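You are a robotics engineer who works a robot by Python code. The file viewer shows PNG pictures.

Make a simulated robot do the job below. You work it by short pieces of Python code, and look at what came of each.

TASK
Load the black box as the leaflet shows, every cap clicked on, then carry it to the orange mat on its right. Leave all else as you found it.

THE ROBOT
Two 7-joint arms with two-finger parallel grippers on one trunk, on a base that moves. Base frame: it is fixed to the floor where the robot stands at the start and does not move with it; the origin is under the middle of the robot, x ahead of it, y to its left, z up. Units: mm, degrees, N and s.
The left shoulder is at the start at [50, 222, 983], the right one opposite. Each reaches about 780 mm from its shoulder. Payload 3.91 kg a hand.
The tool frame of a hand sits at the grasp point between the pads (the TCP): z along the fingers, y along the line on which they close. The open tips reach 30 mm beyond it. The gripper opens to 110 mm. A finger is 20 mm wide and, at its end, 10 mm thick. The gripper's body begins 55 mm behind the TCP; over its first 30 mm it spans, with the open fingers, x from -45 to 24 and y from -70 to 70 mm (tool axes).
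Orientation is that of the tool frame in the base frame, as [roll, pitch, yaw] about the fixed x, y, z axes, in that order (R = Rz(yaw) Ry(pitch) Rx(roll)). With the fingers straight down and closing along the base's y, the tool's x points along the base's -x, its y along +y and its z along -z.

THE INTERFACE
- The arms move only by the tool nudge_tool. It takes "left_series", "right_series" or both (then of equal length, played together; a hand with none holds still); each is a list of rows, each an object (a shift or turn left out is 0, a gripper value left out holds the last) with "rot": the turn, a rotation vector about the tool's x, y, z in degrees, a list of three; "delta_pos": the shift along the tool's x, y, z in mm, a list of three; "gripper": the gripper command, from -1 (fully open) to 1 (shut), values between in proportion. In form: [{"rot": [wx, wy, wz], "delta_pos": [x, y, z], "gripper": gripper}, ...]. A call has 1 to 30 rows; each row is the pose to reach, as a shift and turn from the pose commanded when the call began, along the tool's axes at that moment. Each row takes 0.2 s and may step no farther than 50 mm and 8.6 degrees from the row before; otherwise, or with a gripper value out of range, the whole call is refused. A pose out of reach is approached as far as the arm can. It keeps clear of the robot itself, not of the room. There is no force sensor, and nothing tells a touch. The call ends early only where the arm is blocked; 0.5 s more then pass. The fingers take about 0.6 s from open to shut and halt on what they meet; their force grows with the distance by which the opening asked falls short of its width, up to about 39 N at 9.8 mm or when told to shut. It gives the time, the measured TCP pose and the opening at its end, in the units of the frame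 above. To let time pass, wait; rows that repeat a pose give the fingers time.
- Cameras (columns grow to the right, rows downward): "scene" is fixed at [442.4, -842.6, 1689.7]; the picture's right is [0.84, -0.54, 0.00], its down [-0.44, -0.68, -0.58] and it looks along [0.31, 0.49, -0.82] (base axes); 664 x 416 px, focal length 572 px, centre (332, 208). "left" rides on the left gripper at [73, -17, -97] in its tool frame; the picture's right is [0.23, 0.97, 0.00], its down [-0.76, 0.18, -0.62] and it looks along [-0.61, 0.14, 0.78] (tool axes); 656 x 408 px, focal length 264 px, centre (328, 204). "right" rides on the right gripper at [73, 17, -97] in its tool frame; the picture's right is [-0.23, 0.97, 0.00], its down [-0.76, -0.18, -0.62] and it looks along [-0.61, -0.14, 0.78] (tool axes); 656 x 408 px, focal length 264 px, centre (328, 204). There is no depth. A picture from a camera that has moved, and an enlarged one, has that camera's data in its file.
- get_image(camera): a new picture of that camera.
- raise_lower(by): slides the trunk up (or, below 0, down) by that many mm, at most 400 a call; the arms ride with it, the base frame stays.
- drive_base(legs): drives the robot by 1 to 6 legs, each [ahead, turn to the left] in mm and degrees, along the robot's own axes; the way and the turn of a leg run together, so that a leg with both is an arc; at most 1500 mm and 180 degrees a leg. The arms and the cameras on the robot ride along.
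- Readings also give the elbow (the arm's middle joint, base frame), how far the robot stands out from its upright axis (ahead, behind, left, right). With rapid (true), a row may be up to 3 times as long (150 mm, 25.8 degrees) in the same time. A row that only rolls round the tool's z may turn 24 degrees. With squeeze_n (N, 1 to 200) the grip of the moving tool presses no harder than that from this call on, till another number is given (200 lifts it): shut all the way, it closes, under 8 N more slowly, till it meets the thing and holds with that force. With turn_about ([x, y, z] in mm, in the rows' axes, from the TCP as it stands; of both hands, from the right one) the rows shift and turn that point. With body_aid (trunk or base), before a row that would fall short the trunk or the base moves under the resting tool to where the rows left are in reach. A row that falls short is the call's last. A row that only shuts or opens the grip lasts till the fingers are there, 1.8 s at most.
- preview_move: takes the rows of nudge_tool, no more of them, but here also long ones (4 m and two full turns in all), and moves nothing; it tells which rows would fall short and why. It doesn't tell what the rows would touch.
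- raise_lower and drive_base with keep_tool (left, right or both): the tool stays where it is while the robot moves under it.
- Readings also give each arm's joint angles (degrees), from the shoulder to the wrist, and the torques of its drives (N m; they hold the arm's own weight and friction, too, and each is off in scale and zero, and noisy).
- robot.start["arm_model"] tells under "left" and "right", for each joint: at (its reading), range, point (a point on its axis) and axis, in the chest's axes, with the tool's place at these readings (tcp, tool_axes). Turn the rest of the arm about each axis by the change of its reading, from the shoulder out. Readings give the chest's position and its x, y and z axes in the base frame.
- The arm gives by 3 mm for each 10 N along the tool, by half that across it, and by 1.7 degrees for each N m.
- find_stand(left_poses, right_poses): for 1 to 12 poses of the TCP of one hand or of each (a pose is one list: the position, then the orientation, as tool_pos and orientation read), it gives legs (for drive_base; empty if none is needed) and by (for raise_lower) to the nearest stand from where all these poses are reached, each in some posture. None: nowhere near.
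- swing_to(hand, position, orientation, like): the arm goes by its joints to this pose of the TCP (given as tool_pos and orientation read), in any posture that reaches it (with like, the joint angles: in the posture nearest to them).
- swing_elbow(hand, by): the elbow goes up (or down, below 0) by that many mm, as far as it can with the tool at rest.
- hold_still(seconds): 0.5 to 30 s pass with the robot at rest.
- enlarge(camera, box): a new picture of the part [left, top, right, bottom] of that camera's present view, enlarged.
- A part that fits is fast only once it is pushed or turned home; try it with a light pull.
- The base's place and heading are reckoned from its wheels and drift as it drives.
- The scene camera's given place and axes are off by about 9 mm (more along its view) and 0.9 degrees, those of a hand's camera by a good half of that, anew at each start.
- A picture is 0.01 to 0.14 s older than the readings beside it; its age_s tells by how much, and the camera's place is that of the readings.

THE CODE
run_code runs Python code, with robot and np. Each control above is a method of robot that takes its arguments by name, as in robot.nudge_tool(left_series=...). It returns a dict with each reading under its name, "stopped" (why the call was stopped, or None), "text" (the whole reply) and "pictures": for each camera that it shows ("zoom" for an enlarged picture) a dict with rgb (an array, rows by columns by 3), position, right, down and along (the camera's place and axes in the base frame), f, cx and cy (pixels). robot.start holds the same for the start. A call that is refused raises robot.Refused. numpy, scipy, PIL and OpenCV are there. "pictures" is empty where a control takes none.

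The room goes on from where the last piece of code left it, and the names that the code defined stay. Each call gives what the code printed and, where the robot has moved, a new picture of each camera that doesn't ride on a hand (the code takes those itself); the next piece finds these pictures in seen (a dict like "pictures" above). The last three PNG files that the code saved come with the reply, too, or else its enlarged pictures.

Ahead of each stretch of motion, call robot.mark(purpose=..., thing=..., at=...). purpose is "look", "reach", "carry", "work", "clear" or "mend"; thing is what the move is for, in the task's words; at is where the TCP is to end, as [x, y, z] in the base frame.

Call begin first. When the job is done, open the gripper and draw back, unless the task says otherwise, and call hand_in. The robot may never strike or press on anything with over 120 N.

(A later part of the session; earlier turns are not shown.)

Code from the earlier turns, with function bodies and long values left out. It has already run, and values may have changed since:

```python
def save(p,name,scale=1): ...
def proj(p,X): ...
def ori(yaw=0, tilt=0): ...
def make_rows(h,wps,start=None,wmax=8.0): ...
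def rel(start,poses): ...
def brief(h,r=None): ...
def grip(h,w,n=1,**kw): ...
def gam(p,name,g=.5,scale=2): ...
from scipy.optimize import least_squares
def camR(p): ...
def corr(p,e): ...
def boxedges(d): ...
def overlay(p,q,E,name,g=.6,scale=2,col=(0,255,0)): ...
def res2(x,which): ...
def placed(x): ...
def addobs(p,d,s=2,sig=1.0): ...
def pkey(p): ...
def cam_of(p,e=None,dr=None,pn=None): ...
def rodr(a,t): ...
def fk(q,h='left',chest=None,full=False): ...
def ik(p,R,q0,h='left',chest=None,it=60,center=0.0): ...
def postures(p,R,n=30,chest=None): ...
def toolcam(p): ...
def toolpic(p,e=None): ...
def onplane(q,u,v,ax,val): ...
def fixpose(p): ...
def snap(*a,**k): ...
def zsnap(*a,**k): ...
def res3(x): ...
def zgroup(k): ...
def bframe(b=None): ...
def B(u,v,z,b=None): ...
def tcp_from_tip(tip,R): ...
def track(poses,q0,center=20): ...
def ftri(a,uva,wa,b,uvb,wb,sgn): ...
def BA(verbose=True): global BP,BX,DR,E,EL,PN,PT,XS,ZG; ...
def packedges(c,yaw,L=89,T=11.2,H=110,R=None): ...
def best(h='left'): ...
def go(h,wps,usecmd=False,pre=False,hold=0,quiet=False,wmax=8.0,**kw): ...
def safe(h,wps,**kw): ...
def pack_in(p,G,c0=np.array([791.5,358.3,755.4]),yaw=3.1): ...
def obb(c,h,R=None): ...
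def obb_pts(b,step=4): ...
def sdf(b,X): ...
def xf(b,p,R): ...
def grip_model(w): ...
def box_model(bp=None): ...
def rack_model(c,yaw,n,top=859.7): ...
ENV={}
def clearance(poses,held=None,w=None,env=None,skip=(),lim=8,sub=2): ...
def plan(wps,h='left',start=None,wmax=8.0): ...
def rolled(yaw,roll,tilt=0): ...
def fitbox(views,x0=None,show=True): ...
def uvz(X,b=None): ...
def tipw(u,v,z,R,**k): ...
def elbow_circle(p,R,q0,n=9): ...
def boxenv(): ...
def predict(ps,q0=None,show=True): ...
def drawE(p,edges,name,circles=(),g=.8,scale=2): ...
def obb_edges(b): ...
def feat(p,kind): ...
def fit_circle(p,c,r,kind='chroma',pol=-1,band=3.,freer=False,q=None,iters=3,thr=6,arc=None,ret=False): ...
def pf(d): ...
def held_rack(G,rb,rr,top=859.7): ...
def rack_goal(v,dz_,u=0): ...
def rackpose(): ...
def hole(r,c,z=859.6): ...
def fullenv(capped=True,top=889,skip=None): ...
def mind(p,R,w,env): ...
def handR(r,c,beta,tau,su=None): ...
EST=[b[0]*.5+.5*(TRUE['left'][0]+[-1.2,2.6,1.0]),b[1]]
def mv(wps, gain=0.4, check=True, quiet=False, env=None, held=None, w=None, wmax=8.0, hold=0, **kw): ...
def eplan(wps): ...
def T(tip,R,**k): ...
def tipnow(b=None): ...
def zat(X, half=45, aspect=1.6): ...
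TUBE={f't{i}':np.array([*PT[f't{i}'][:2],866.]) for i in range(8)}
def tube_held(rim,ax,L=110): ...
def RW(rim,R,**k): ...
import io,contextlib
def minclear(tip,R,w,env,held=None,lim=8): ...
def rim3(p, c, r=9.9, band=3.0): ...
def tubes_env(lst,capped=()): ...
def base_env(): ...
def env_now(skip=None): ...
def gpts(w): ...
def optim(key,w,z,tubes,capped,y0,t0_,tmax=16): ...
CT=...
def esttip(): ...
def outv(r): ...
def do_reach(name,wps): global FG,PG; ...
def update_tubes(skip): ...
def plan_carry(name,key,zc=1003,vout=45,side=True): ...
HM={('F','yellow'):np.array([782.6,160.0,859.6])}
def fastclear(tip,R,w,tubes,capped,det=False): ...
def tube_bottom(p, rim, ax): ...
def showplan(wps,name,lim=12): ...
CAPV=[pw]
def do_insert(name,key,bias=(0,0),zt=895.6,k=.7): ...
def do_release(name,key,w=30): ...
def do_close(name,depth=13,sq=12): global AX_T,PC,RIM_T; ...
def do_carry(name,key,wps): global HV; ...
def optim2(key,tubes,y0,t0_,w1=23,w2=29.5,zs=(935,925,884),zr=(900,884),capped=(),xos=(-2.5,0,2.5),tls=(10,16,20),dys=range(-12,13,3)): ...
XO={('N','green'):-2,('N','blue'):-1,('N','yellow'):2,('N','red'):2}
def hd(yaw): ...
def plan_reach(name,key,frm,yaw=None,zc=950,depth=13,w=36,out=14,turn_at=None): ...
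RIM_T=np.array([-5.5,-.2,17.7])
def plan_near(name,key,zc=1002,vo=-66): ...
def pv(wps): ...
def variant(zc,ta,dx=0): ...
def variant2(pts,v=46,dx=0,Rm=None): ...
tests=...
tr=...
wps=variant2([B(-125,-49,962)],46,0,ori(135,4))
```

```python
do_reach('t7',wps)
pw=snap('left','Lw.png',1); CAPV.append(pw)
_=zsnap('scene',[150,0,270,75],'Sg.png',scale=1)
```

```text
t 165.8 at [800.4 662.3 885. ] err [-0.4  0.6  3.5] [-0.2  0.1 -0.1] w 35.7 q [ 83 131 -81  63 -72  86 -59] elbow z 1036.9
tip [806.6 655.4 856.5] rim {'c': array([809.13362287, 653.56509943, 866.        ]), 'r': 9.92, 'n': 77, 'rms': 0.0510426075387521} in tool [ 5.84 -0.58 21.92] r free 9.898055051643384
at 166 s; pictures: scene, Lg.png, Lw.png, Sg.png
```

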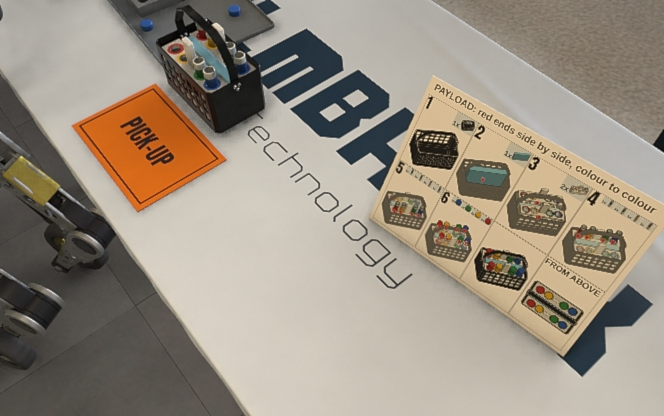

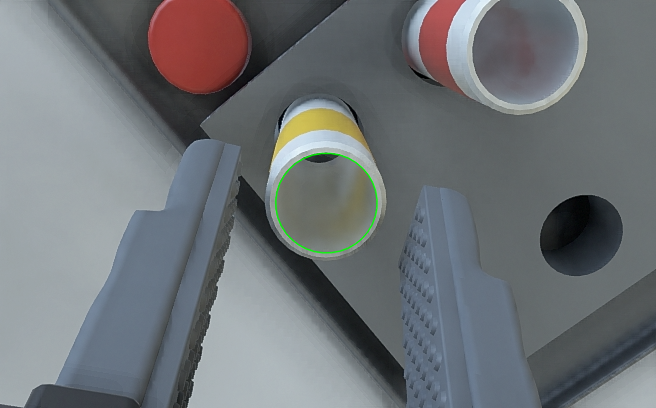

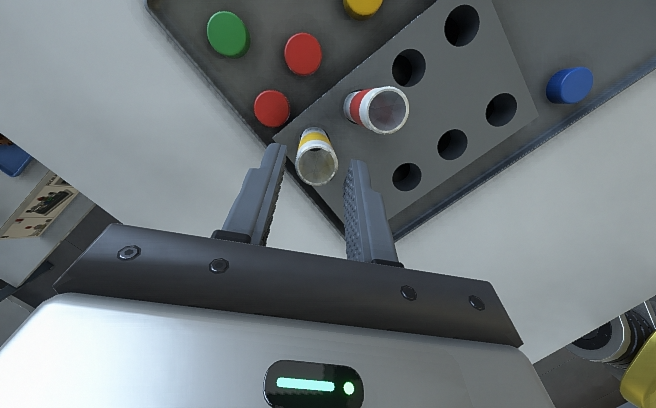

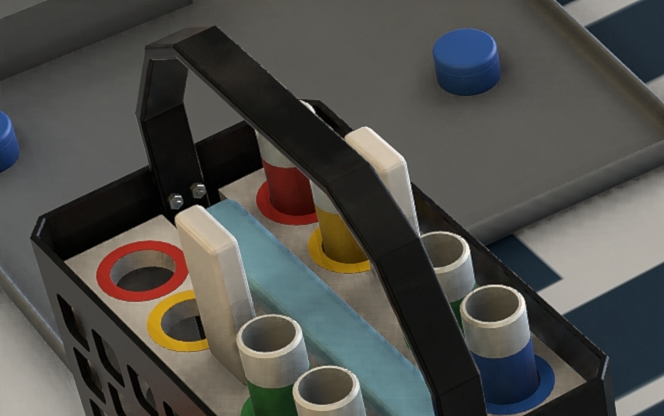

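```python
CAPV.append(zsnap('left',[195,0,395,135]))
update_tubes('t7')
do_close('t7',depth=12.5)
wps=plan_near('t7',('N','yellow'))
tr=predict(eplan(wps)); print(*[q[:3].round() for q,e in tr])
```

```text
t6 [810.8 606.8 866. ] -> [811.4 606.8 866. ] 89
t 167.0 w 23.4 None shift [ 0.3  0.3 -3. ] rim [809.7 654.1 866. ] RIM_T [ 6.06 -0.09 18.47] 31 EST-meas [-1.  -0.4 -2.1]
every row is in reach
   own: end q [  5. 123.   7. 115. -65.  72.  35.] max err 0.0 min elbow z 1045.0 max j6 97
17 rows; near: [((-0.4, 3), ('tube0', 't6_0')), ((1.0, 3), ('tube45', 't6_0')), ((1.7, 3), ('tube0', 't6_45')), ((1.7, 3), ('tube135', 't6_45')), ((1.9, 3), ('tube135', 't6_0')), ((2.1, 3), ('tube45', 't6_45')), ((4.2, 3), ('tube90', 't6_0')), ((6.9, 16), ('tip-', 'handle3')), ((8.1, 3), ('tube90', 't6_45')), ((8.5, 15), ('tube0', 'rackNtab')), ((8.5, 15), ('tube45', 'rackNtab')), ((9.9, 15), ('tube90', 'rackNtab')), ((10.3, 16), ('tip-', 'handle2'))]
[-523  117  885] [-523  117  919] [-513  111  955] [-485   95  986] [-447   77 1003] [-406   59 1005] [-364   42 1005] [-322   25 1005] [-279    7 1004] [-237  -10 1004] [-195  -27 1004] [-152  -42 1004] [-114  -46 1002] [ -81  -44 1000] [-48 -38 997] [-34 -36 985] [-35 -36 977]
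[131 121  84] [127 122  82] [123 121  80] [122 119  79] [123 115  75] [124 114  73] [123 115  72]
   own: end q [  5. 123.   7. 115. -65.  72.  35.] max err 0.0 min elbow z 1045.0 max j6 97
[ 81. 130. -78.] [ 77. 130. -72.] [ 72. 131. -66.] [ 70. 134. -60.] [ 69. 137. -57.] [ 70. 138. -56.] [ 69. 139. -53.] [ 67. 139. -50.] [ 65. 137. -46.] [ 61. 135. -41.] [ 55. 131. -33.] [ 46. 127. -24.] [ 35. 123. -13.] [ 23. 122.  -3.] [ 10. 123.   6.] [  6. 124.   7.] [  5. 123.   7.]
at 167 s; pictures: scene, Lg.png
```

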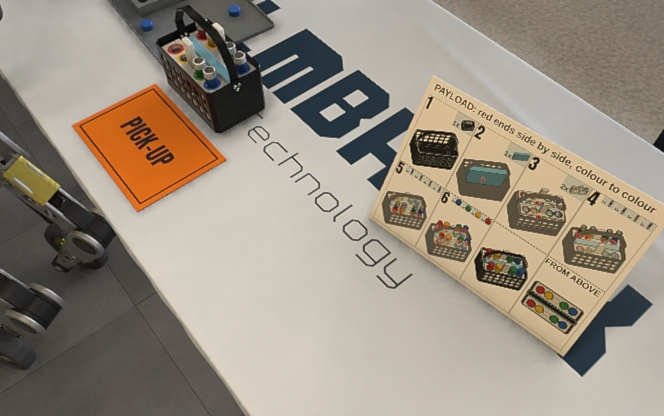

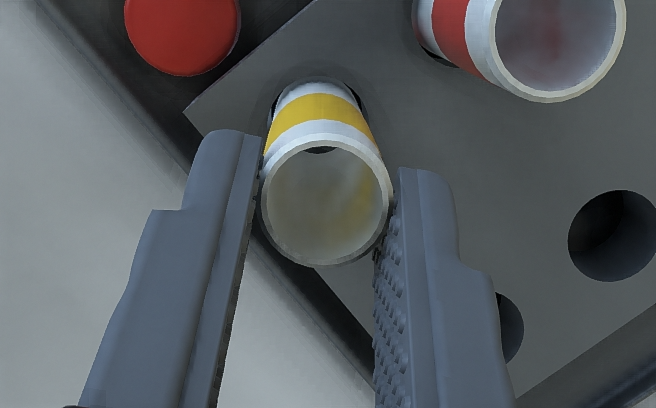

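```python
r0=EST[0]+EST[1].apply(RIM_T)
wps[0]=RW([r0[0]+.5,r0[1],955],EST[1],v=35,r=20); wps[1]=RW([r0[0]-45,r0[1]-30,1002],EST[1],v=46,r=40)
wps[-2]['v']=30
showplan(wps,'t7',lim=14)
```

```text
every row is in reach
   own: end q [  6. 125.   5. 115. -64.  70.  34.] max err 0.0 min elbow z 1045.0 max j6 98
18 rows; near: [((6.9, 17), ('tip-', 'handle3')), ((8.5, 16), ('tube0', 'rackNtab')), ((8.5, 16), ('tube45', 'rackNtab')), ((9.9, 16), ('tube90', 'rackNtab')), ((10.3, 17), ('tip-', 'handle2')), ((13.0, 17), ('tube135', 'packin')), ((13.0, 17), ('tube90', 'packin')), ((14.0, 3), ('tube0', 't6_0')), ((14.0, 3), ('tube45', 't6_0'))]
[-523  117  884] [-523  117  919] [-521  114  952] [-507   87  984] [-475   62 1001] [-432   47 1002] [-390   33 1003] [-347   19 1003] [-304    4 1003] [-262  -10 1003] [-219  -24 1004] [-177  -38 1004] [-133  -46 1003] [-104  -46 1001] [-75 -43 999] [-46 -38 997] [-34 -36 985] [-35 -36 977]
[131 122  82] [126 122  80] [124 121  79] [123 118  77] [125 114  74] [125 114  71] [125 115  70]
at 167 s; pictures: scene
```

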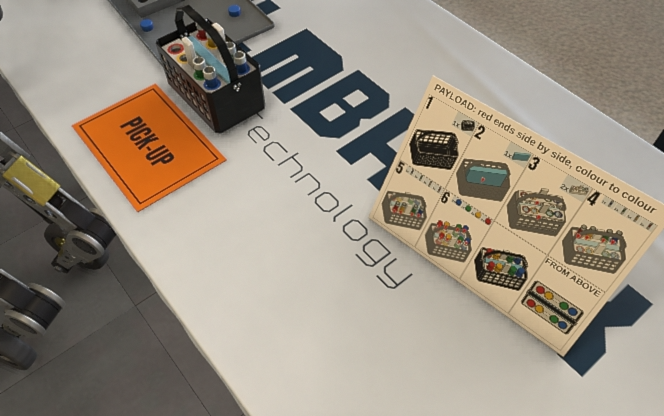

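```python
do_carry('t7',('N','yellow'),wps)
_=zsnap('scene',[150,0,270,75],'Sg.png',scale=1)
```

```text
t 171.2 at [703.7 158.6 991.8] err [ 0.8 -1.7 -0.9] [ 0.2 -0.   0. ] w 23.4 q [  4 121   9 115 -67  74  35] elbow z 1170.7
ring (array([711. , 153. , 859.6]), 54) expected [711.4 151.9 859.6] rim [711.5 150.3 976. ] bottom [711.4 150.4 878. ] 41 EST rim [711.  151.5 976.7]
at 171 s; pictures: scene, Lh.png, Sg.png
```

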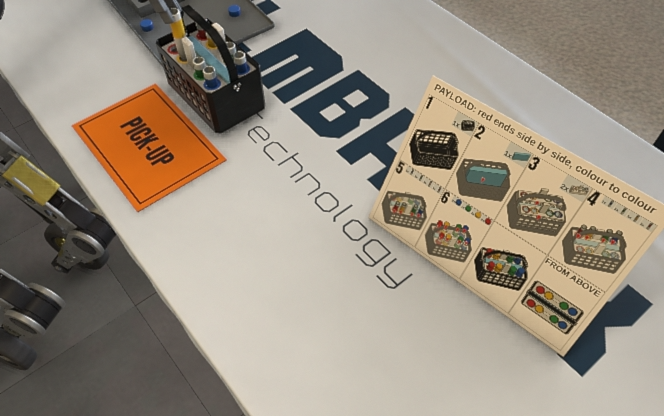

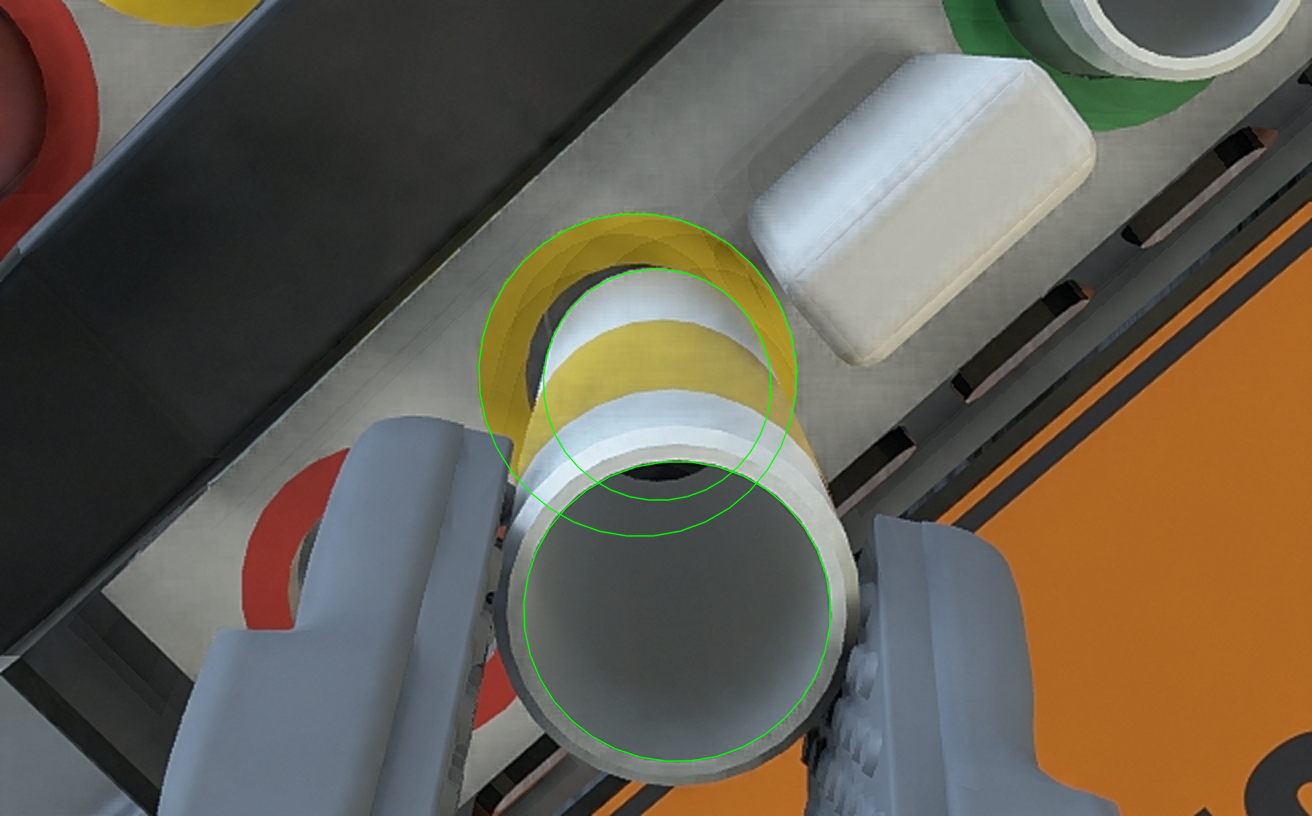

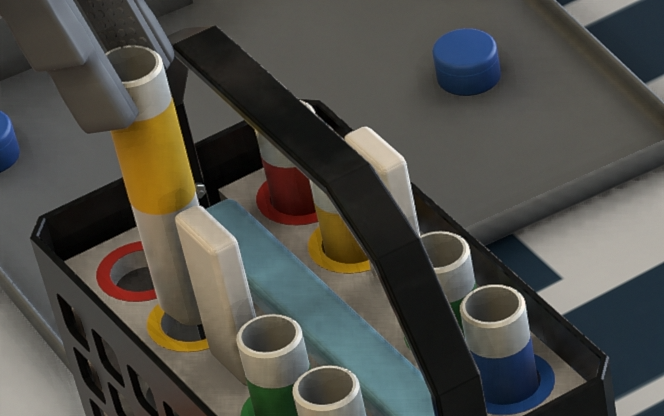

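```python
X=do_insert('t7',('N','yellow'),bias=(-1.0,0),zt=895.7,k=.75)
_=zsnap('scene',[150,0,270,75],'Sg.png',scale=1)
b=best(); t=tipnow(b); print(t)
for w in (23,29): print(w,fastclear(t,b[1],w,[('N','green')],[],True))
```

```text
t 172.7 at [702.8 161.9 913. ] err [1.1 0.1 1.6] [ 0.1 -0.3  0.1] w 23.4 q [  2 116   0 122 -79  64  42] elbow z 1142.5
corr [-0.5  2.7] rim [710.8 153.6 897.4] seen (array([710.7, 153.6, 897.4]), 47) ring (array([711.5, 153.2, 859.6]), 42)
[709.27543251 155.15376642 884.50781723]
23 [('rackNtab', 6.8), ('side-1', 7.7), ('handle2', 11.6), ('handle3', 14.1)]
29 [('rackNtab', 6.7), ('side-1', 6.9), ('handle2', 9.2), ('handle3', 14.1)]
at 173 s; pictures: scene, Li.png, Sg.png
```

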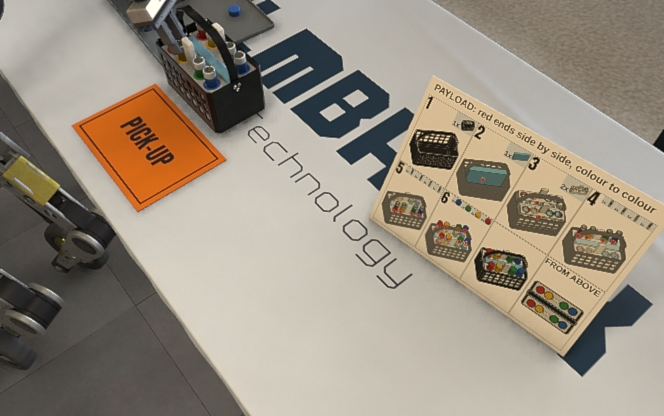

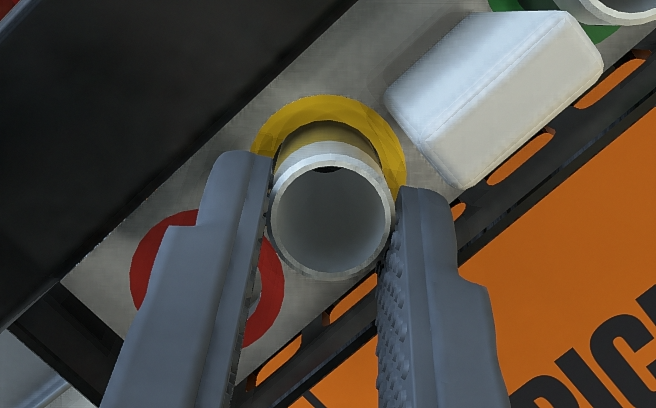

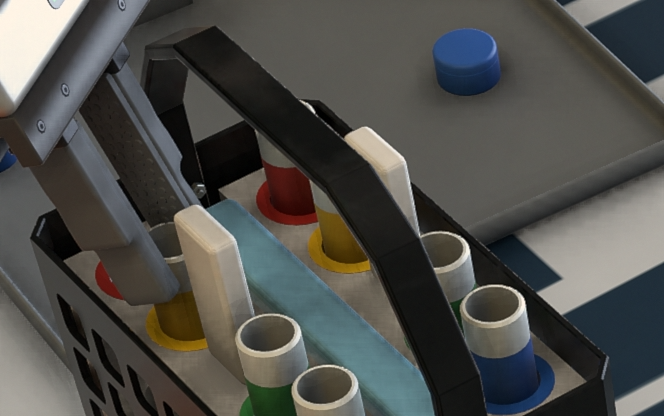

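```python
do_release('t7',('N','yellow'),w=30)
def robust(wps,n=4):
    out=[]; rng=np.random.default_rng(1)
    for i in range(n):
        w2=[dict(w,p=w['p']+(rng.normal(0,2.0,3) if i else 0)) for w in wps]; out.append(pv(w2)[:2])
    tr=predict(eplan(wps),show=False)
    return out,'min j2',round(min(q[1] for q,e in tr)),'max j6',round(max(q[5] for q,e in tr)),'end',tr[-1][0].round()
def reach3(name,key,frm,mids,w=36,depth=13,zc=945,out=16):
    Rg=ori(*CT[key]); c=TUBE[name]+hd(CT[key][0])*XO.get(key,0); t=esttip(); R0=EST[1]; o=outv(frm[0])
    w_=[T([t[0],t[1],904],R0,v=25,r=6),T(np.r_[t[:2],zc]+o*out,R0,v=32,r=12)]
    for P,Rm in mids: w_.append(T(P,Rm or R0,v=46,r=40))
    w_+=[T([c[0],c[1]-10,920],Rg,w=w,v=46,r=30),T([c[0],c[1],888],Rg,v=32,r=15),T([c[0],c[1],866-depth],Rg,v=20)]
    return w_
for tl in (-17,-8,0,6):
    w_=reach3('t6',('N','red'),('N','yellow'),[(B(-130,-50,955),ori(138,tl))]); print(tl,len(eplan(w_)),robust(w_))
```

```text
grip left w 30.2 pos [702.7, 162.7, 910.6] None
released: rim (array([710.7, 154.2, 896.5]), 73) ring (array([711.4, 153.9, 859.6]), 54)
-17 16 (['ok', 'ok', 'ok', 'ok'], 'min j2', 117, 'max j6', 84, 'end', array([ 77., 134., -82.,  79., -72.,  77., -34.]))
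-8 16 (['ok', 'ok', 'ok', 'ok'], 'min j2', 117, 'max j6', 89, 'end', array([ 77., 133., -82.,  79., -73.,  77., -34.]))
0 17 (['ok', 'ok', 'ok', 'ok'], 'min j2', 117, 'max j6', 94, 'end', array([ 77., 134., -82.,  79., -72.,  77., -34.]))
6 18 (['ok', 'ok', 'ok', 'ok'], 'min j2', 117, 'max j6', 97, 'end', array([ 77., 134., -82.,  79., -72.,  77., -34.]))
at 173 s; pictures: scene, Li.png
```

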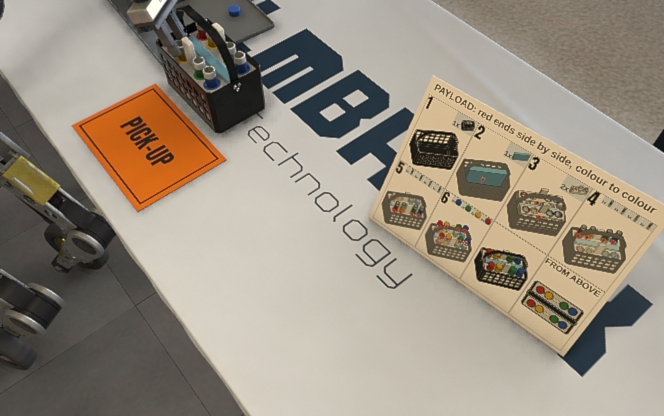

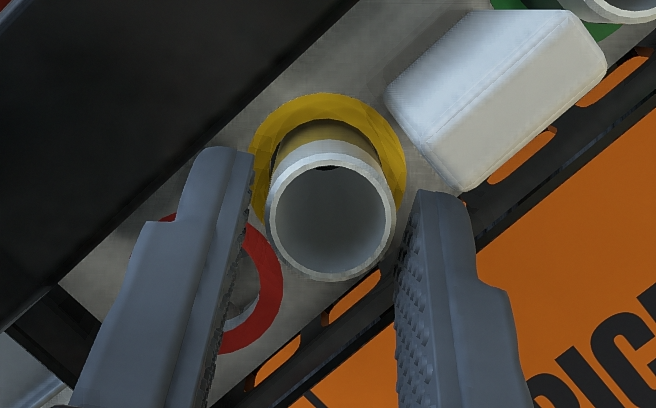

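```python
wps=reach3('t6',('N','red'),('N','yellow'),[(B(-130,-50,955),ori(137,-17))])
wz=clearance(eplan(wps),env=env_now(),lim=9,skip=[('tip','tubeNyellow'),('tip','t6')],sub=3)
assert all(v[0]>4 for v in wz.values())
do_reach('t6',wps)
pw=snap('left','Lw.png',1); CAPV.append(pw); CAPV.append(zsnap('left',[130,0,400,170]))
_=zsnap('scene',[150,0,270,75],'Sg.png',scale=1)
```

```text
16 rows; near: [((7.5, 0), ('tip+', 'rackNtab')), ((8.0, 0), ('fin-', 'handle2'))]
t 176.9 at [804.1 613.3 881.9] err [1.2 0.8 0. ] [ 0.  -0.1 -0.1] w 35.6 q [ 73 134 -82  78 -69  75 -35] elbow z 1068.6
tip [811.  608.7 853.1] rim {'c': array([811.73862196, 606.61369975, 866.        ]), 'r': 9.92, 'n': 58, 'rms': 0.07417147833513091} in tool [ 5.29  1.33 18.05] r free 9.850329070379548
at 177 s; pictures: scene, Lg.png, Lw.png, Sg.png
```

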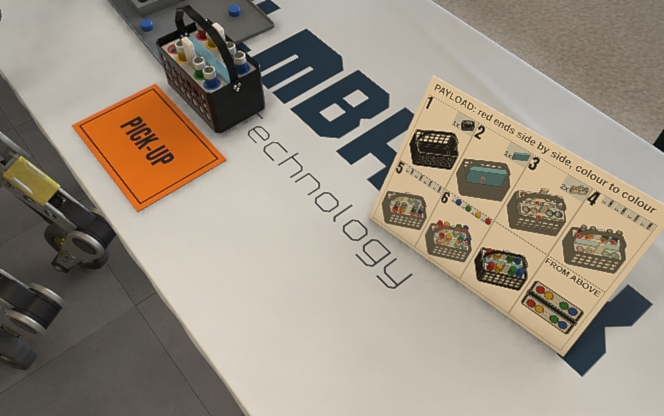

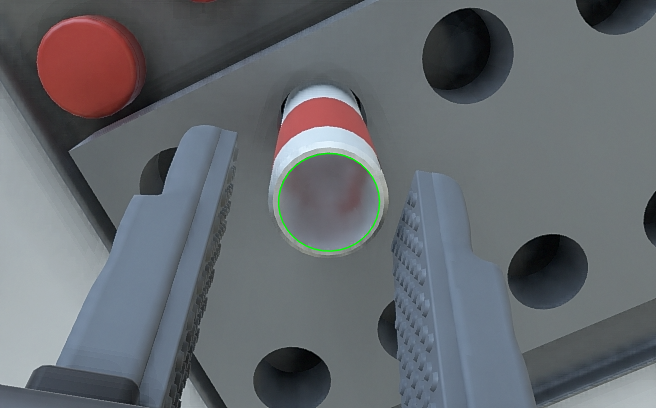

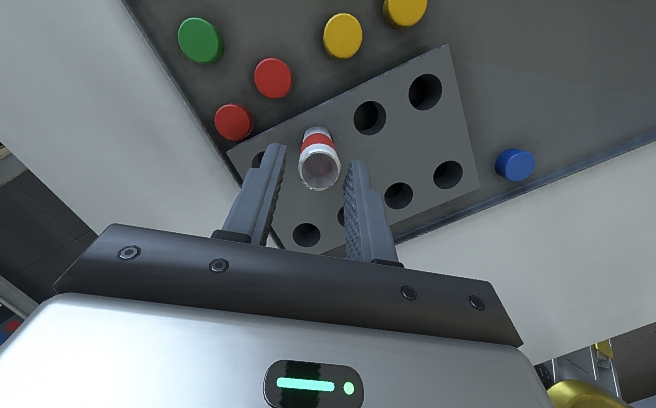

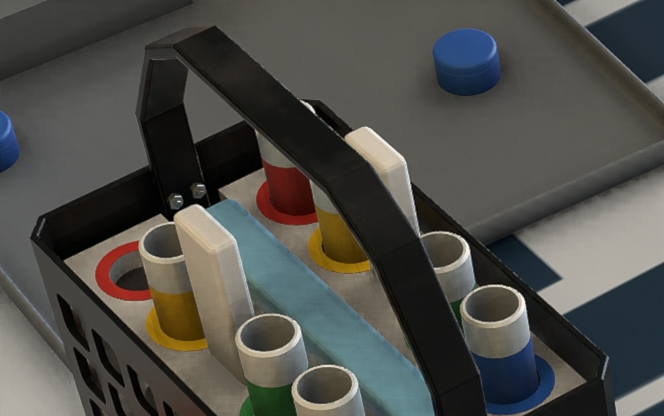

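```python
do_close('t6',depth=12.5)
HM[('N','red')]=np.array([707.1,191.3,859.6])
wps=plan_near('t6',('N','red')); wps[-2]['v']=30
print(robust(wps))
```

```text
t 178.2 w 23.4 None shift [-0.8 -1.2 -0. ] rim [811.3 606.9 866. ] RIM_T [ 5.8  -0.82 18.78] 27 EST-meas [ 0.5 -0.7 -0.6]
every row is in reach
   own: end q [ 14. 134.  -6. 118. -58.  68.  41.] max err 0.0 min elbow z 1075.0 max j6 89
15 rows; near: []
[-475  115  886] [-475  115  920] [-465  109  955] [-437   92  986] [-400   73 1003] [-360   54 1005] [-319   35 1005] [-279   16 1004] [-238   -3 1004] [-197  -23 1004] [-156  -40 1004] [-119  -46 1002] [-86 -40 998] [-74 -36 985] [-74 -36 977]
[140 116  80] [138 120  78] [136 122  76] [135 121  74] [134 117  71] [134 117  69] [134 118  68]
(['ok', 'ok', 'ok', 'ok'], 'min j2', 134, 'max j6', 88, 'end', array([ 14., 134.,  -6., 118., -58.,  67.,  41.]))
at 178 s; pictures: scene, Lg.png
```

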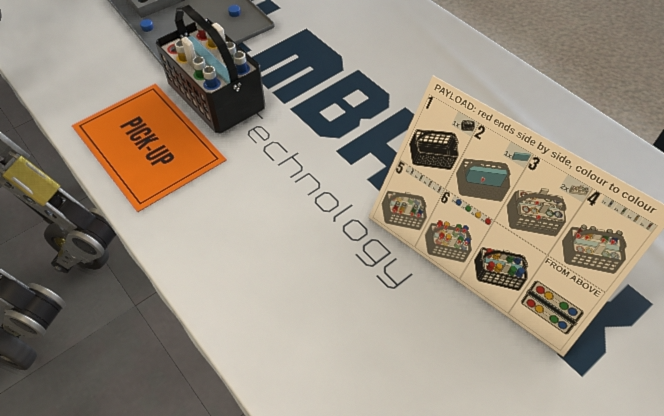

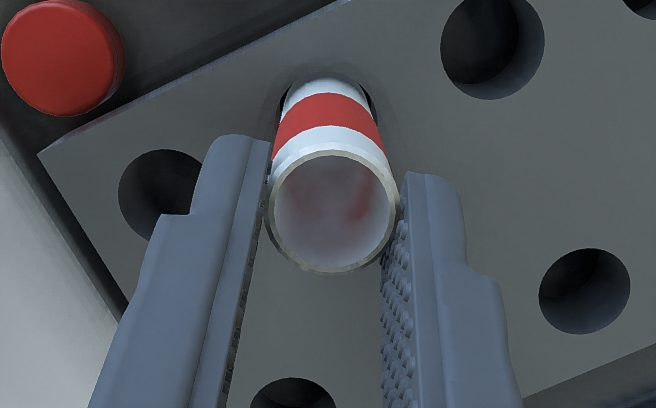

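```python
RIM_T=np.array([5.4,-.15,18.5])
with contextlib.redirect_stdout(io.StringIO()): wps=plan_near('t6',('N','red'))
wps[-2]['v']=30; wps[-1]['p']+=[0,1,0]; wps[-2]['p']+=[0,1,0]
do_carry('t6',('N','red'),wps)
_=zsnap('scene',[150,0,270,75],'Sg.png',scale=1)
```

```text
t 181.6 at [697.5 196.4 988.6] err [-0.3 -1.6 -4.7] [-0.   0.2  0. ] w 23.4 q [ 15 120   0 119 -68  78  47] elbow z 1165.9
ring (array([707.6, 191. , 859.6]), 62) expected [707.1 191.3 859.6] rim [706.1 190.7 972.3] bottom [705.9 190.6 874.3] 50 EST rim [706.3 191.8 975.6]
at 182 s; pictures: scene, Lh.png, Sg.png
```

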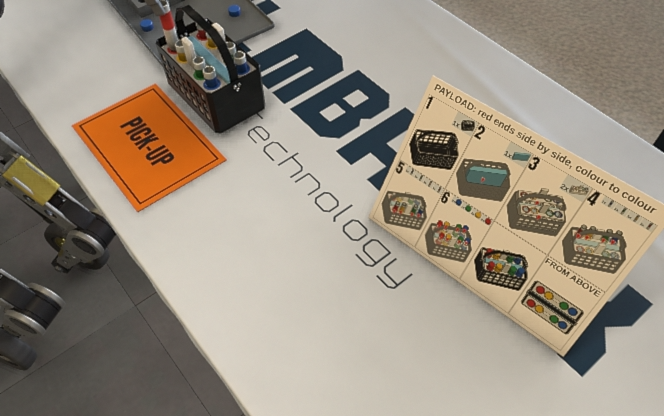

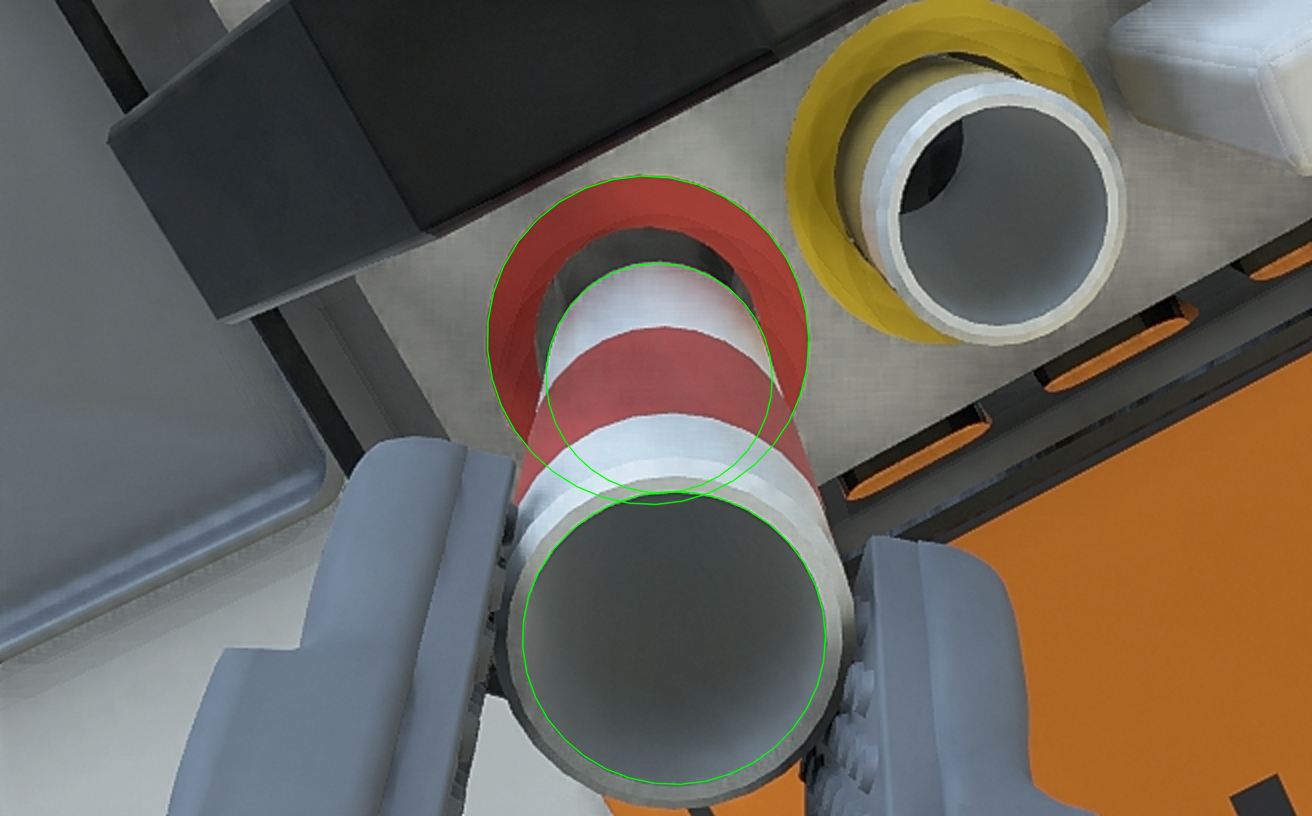

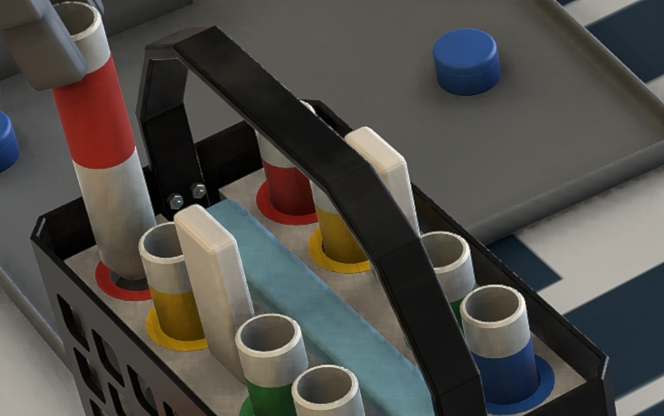

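```python
X=do_insert('t6',('N','red'),bias=(-.2,-.4),zt=896.3,k=.3)
_=zsnap('scene',[150,0,270,75],'Sg.png',scale=1)
b=best(); t=tipnow(b); print(t)
for w in (23,29): print(w,fastclear(t,b[1],w,[('N','yellow')],[],True))
```

```text
t 182.9 at [698.2 199.1 913.4] err [0.2 1.9 0.8] [-0.1  0.1 -0. ] w 23.4 q [ 14 115 -11 126 -80  70  53] elbow z 1138.8
corr [1.6 0.4] rim [706.8 193.4 897.1] seen (array([706.6, 193.5, 897.1]), 41) ring (array([707.1, 192.8, 859.6]), 24)
[704.98236898 194.40168122 884.59100648]
23 [('handle1', 8.1), ('side-1', 9.1), ('end-1', 9.4), (('N', 'yellow'), 10.0)]
29 [('handle1', 6.2), ('side-1', 8.1), ('end-1', 8.1), (('N', 'yellow'), 8.8)]
at 183 s; pictures: scene, Li.png, Sg.png
```

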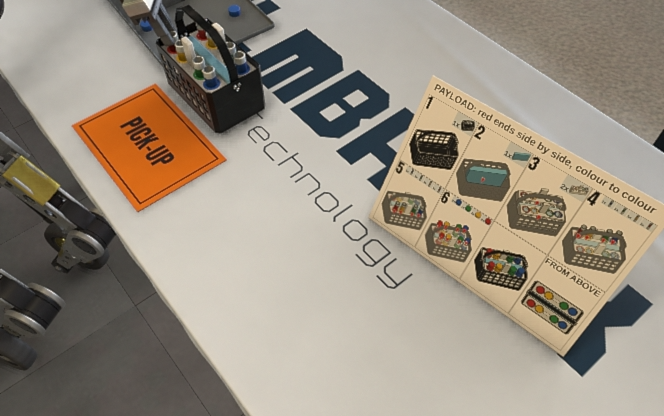

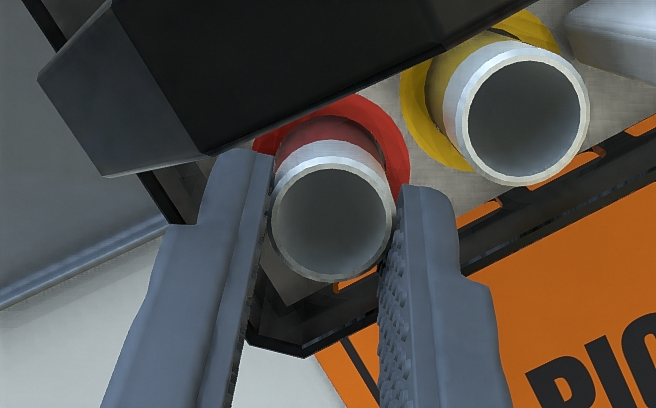

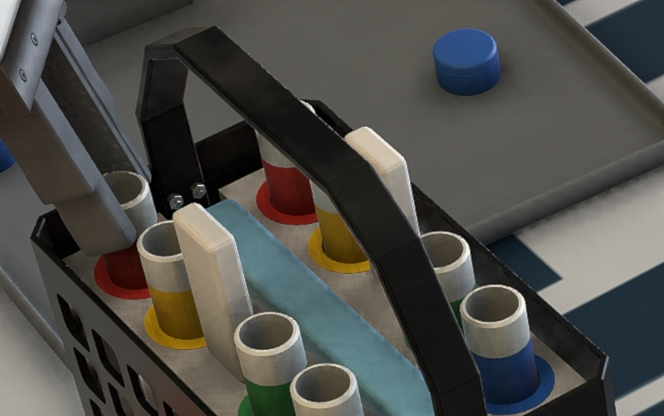

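```python
do_release('t6',('N','red'),w=30)
import cv2
from scipy.spatial import ConvexHull
CAP={'b0':(714,437),'b1':(917,365),'y0':(866,500),'y1':(860,545),'r0':(855,610),'r1':(843,655),'g0':(915,543),'g1':(888,645)}
def cmask(p,col):
    hsv=cv2.cvtColor(np.ascontiguousarray(p['rgb']).astype(np.uint8),cv2.COLOR_RGB2HSV).astype(int); h,s,v=hsv[...,0],hsv[...,1],hsv[...,2]
    m={'b':(h>100)&(h<122)&(s>125),'y':(h>14)&(h<32)&(s>110),'r':((h<9)|(h>170))&(s>95),'g':(h>52)&(h<85)&(s>85)}[col]&(v>22)
    return m.astype(np.uint8)
TT=np.linspace(0,2*np.pi,48,endpoint=False); CC=np.stack([np.cos(TT),np.sin(TT),0*TT],1)
def cap_pts(c,R,zt,zb,fil=1.6):
    return np.concatenate([CC*R+[c[0],c[1],zb],CC*R+[c[0],c[1],zt-fil],CC*(R-.29*fil)+[c[0],c[1],zt-.29*fil],CC*(R-fil)+[c[0],c[1],zt]])
def hull_d(uv,pts):
    eq=ConvexHull(uv).equations; return (pts@eq[:,:2].T+eq[:,2]).max(1)
def contour_of(p,col,X,q=None):
    q=q or cam_of(p); uv=proj(q,np.array(X,float)); d=(np.array(X)-q['position'])@q['along']
    if d<30: return None
    rp=15*q['f']/d; Hh,Ww=p['rgb'].shape[:2]
    if not(0<uv[0]<Ww and 0<uv[1]<Hh): return None
    n,lab,stt,cen=cv2.connectedComponentsWithStats(cmask(p,col)); cand=[i for i in range(1,n) if stt[i,4]>.5*np.pi*rp*rp*.5 and np.linalg.norm(cen[i]-uv)<1.3*rp]
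    if not cand: return None
    i=min(cand,key=lambda i:np.linalg.norm(cen[i]-uv)); cs,_=cv2.findContours((lab==i).astype(np.uint8),cv2.RETR_EXTERNAL,cv2.CHAIN_APPROX_NONE)
    c=max(cs,key=len)[:,0,:].astype(float)+.5; c=c[(c[:,0]>2)&(c[:,1]>2)&(c[:,0]<Ww-2)&(c[:,1]<Hh-2)]
    return c[::max(1,len(c)//80)],q,d
obs=[]
for vi,pp in enumerate(CAPV):
    for k,c in CAP.items():
        o=contour_of(pp,k[0],[*c,765])
        if o and o[2]<330: obs.append((k,vi)+o)
print([(o[0],o[1],round(o[4])) for o in obs])
keys=sorted({o[0] for o in obs})
def fres(x):
    out=[]
    for k,vi,cn,q,d in obs:
        i=keys.index(k); out.append((hull_d(proj(q,cap_pts(x[3+2*i:5+2*i],*x[:3])),cn)+.5)*d/q['f'])
    return np.concatenate(out)
x0=np.r_[14.5,771,755,np.concatenate([CAP[k] for k in keys])]
so=least_squares(fres,x0,loss='soft_l1',f_scale=1.); so=least_squares(fres,so.x,loss='cauchy',f_scale=.5)
print('R, top, bottom',so.x[:3].round(2))
for i,k in enumerate(keys): CAP[k]=so.x[3+2*i:5+2*i].copy(); print(k,CAP[k].round(1))
print(np.percentile(np.abs(so.fun),[50,75,90]))
```

```text
grip left w 30.3 pos [696.8, 199.3, 913.1] None
released: rim (array([706.3, 193.2, 896.5]), 63) ring (array([706.4, 193.1, 859.6]), 37)
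[('y0', 2, 211), ('y1', 2, 245), ('g0', 2, 259), ('y0', 3, 211), ('y1', 3, 245), ('g0', 3, 259), ('y1', 4, 245), ('g0', 4, 259), ('b0', 6, 255), ('y0', 6, 208), ('r1', 6, 240), ('g0', 6, 197), ('r1', 7, 240), ('y0', 8, 208), ('g0', 8, 197), ('b0', 9, 255), ('b0', 11, 237), ('r0', 11, 217), ('r1', 11, 229), ('r0', 12, 217), ('r1', 12, 229), ('b1', 13, 305), ('b0', 14, 257), ('y0', 14, 204), ('r1', 14, 229), ('r1', 15, 229), ('y0', 16, 301)]
R, top, bottom [ 14.92 769.46 754.17]
b0 [715.2 436.1]
b1 [924.1 366.2]
g0 [931.6 555. ]
r0 [869.4 620.9]
r1 [851.7 668. ]
y0 [879.4 505.5]
y1 [876.3 558.6]
[0.36978318 0.72443342 1.25506392]
at 184 s; pictures: scene, Li.png
```

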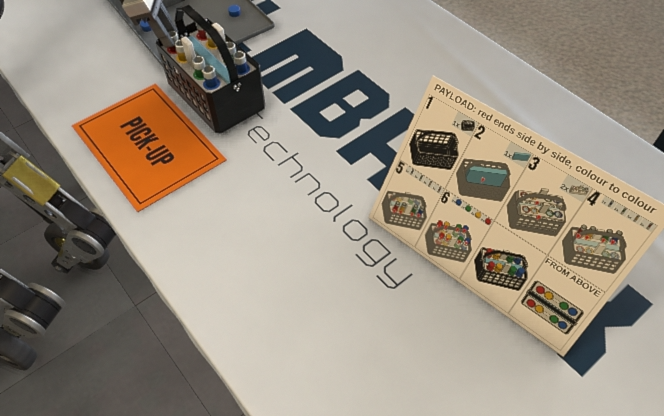

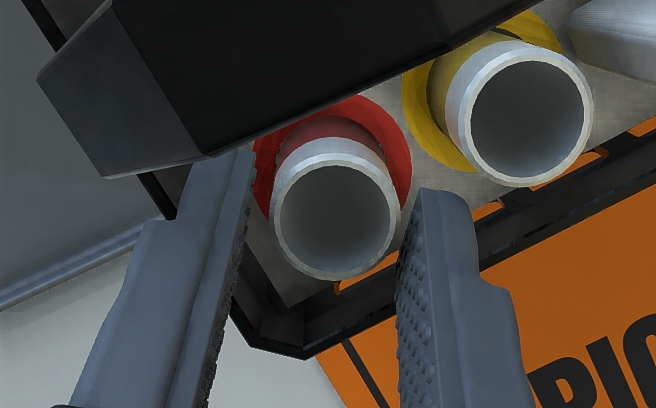

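```python
CAP['g1']=np.array([903,660.])
obs=[]
for vi,pp in enumerate(CAPV):
    for k,c in CAP.items():
        o=contour_of(pp,k[0],[*c,763])
        if o and o[2]<330: obs.append((k,vi)+o)
print([(o[0],o[1]) for o in obs])
keys=sorted({o[0] for o in obs})
x0=np.r_[14.9,770,754,np.concatenate([CAP[k] for k in keys])]
so=least_squares(fres,x0,loss='soft_l1',f_scale=1.); so=least_squares(fres,so.x,loss='cauchy',f_scale=.5)
print('R, top, bottom',so.x[:3].round(2)); CR,CZT,CZB=so.x[:3]
for i,k in enumerate(keys): CAP[k]=so.x[3+2*i:5+2*i].copy(); print(k,CAP[k].round(1))
print(np.percentile(np.abs(so.fun),[50,75,90]))
cir=[(np.r_[c,CZT-1],CR) for c in CAP.values()]+[(np.r_[c,CZB],CR) for c in CAP.values()]
drawE(CAPV[6],[],'La.png',circles=cir,g=.7); drawE(CAPV[12],[],'Lb.png',circles=cir,g=.7); drawE(CAPV[3],[],'Lc.png',circles=cir,g=.7)
print(ENV['tray'])
```

```text
[('y0', 2), ('y1', 2), ('g0', 2), ('y0', 3), ('y1', 3), ('g0', 3), ('y1', 4), ('g0', 4), ('b0', 6), ('y0', 6), ('y1', 6), ('r0', 6), ('r1', 6), ('g1', 6), ('y1', 7), ('r0', 7), ('r1', 7), ('g1', 7), ('y0', 8), ('y1', 8), ('b0', 9), ('b0', 11), ('r0', 11), ('r1', 11), ('g1', 11), ('r0', 12), ('r1', 12), ('g1', 12), ('b1', 13), ('b0', 14), ('y0', 14), ('y1', 14), ('r0', 14), ('r1', 14), ('g1', 14), ('y1', 15), ('r0', 15), ('r1', 15), ('g1', 15)]
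R, top, bottom [ 15.04 769.53 754.54]
b0 [715.3 436.2]
b1 [924.  366.1]
g0 [931.1 555.1]
g1 [913.4 661.4]
r0 [869.6 621.1]
r1 [851.6 668. ]
y0 [879.4 505.6]
y1 [876.9 558.1]
[0.3230132  0.67145129 1.08391585]
(array([830., 465., 752.]), array([150. , 210. ,   2.5]), Rotation.from_matrix(array([[ 0.99862953, -0.05233596,  0.        ],
                            [ 0.05233596,  0.99862953,  0.        ],
                            [ 0.        ,  0.        ,  1.        ]])))
at 184 s; pictures: La.png, Lb.png, Lc.png
```

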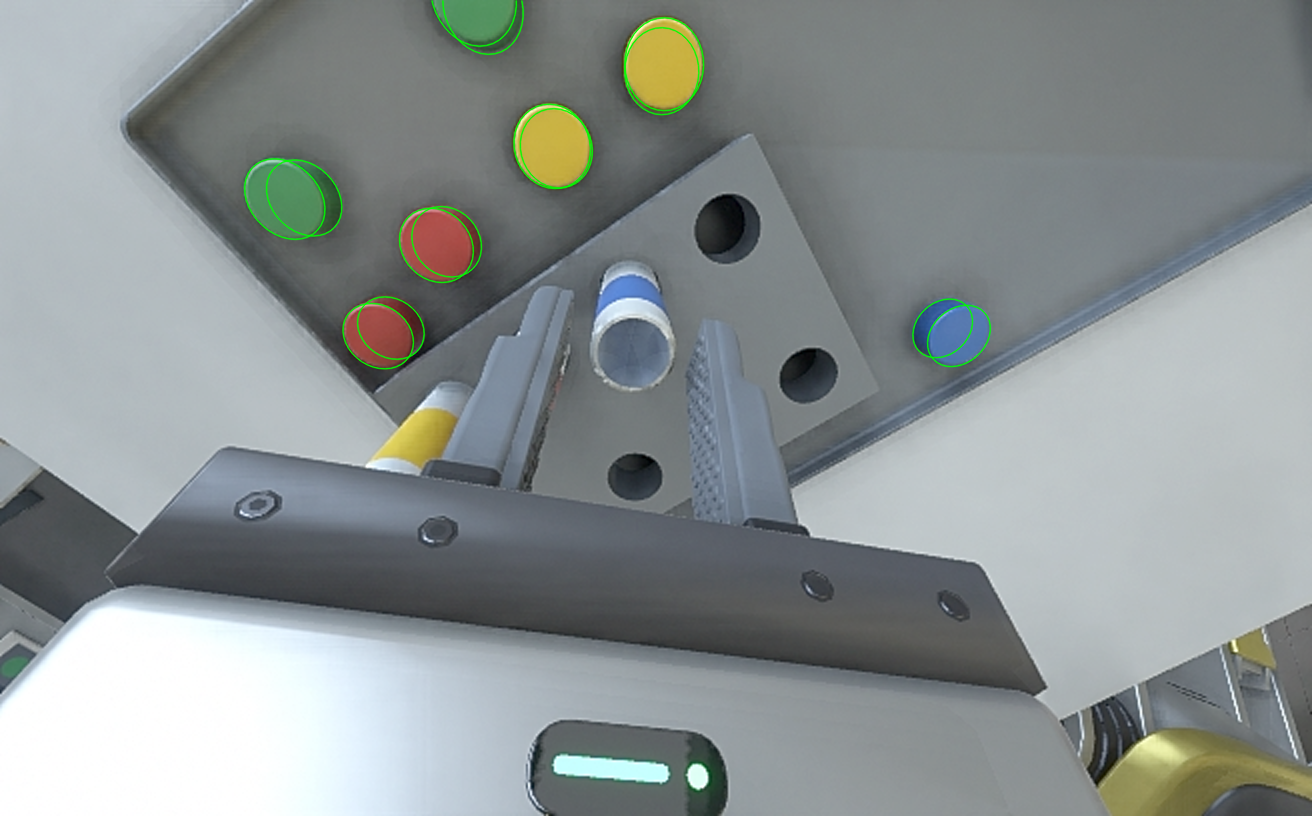

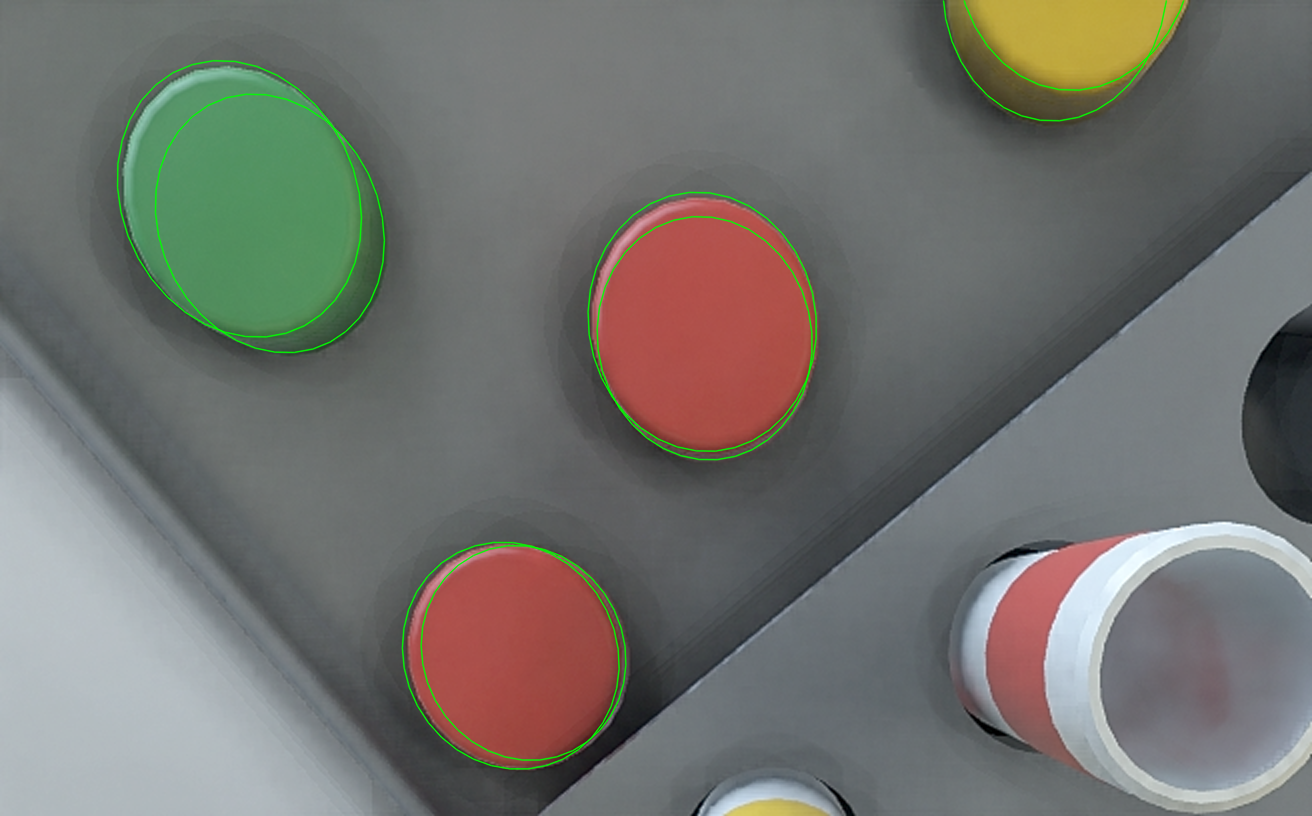

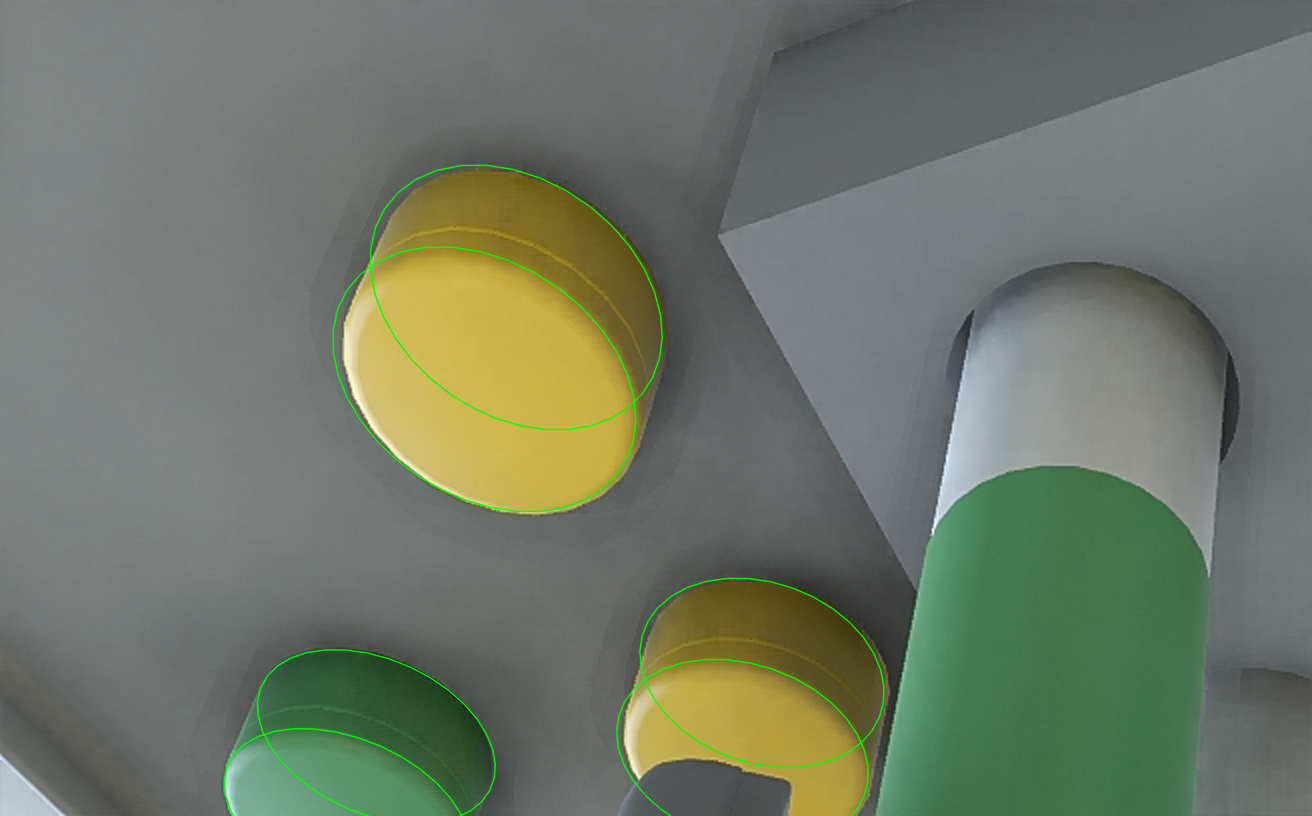

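```python
def show(pp,name,g=.6,sc=2): save(dict(pp,rgb=(255*(pp['rgb']/255.)**g).astype(np.uint8)),name,sc)
show(CAPV[14],'La.png'); show(CAPV[15],'Lb.png'); show(CAPV[4],'Lc.png')
print(np.round(uvz(np.array([706.4,193.1,859.6])),1))
```

```text
[-76.  -35.4 859.6]
at 184 s; pictures: La.png, Lb.png, Lc.png
```

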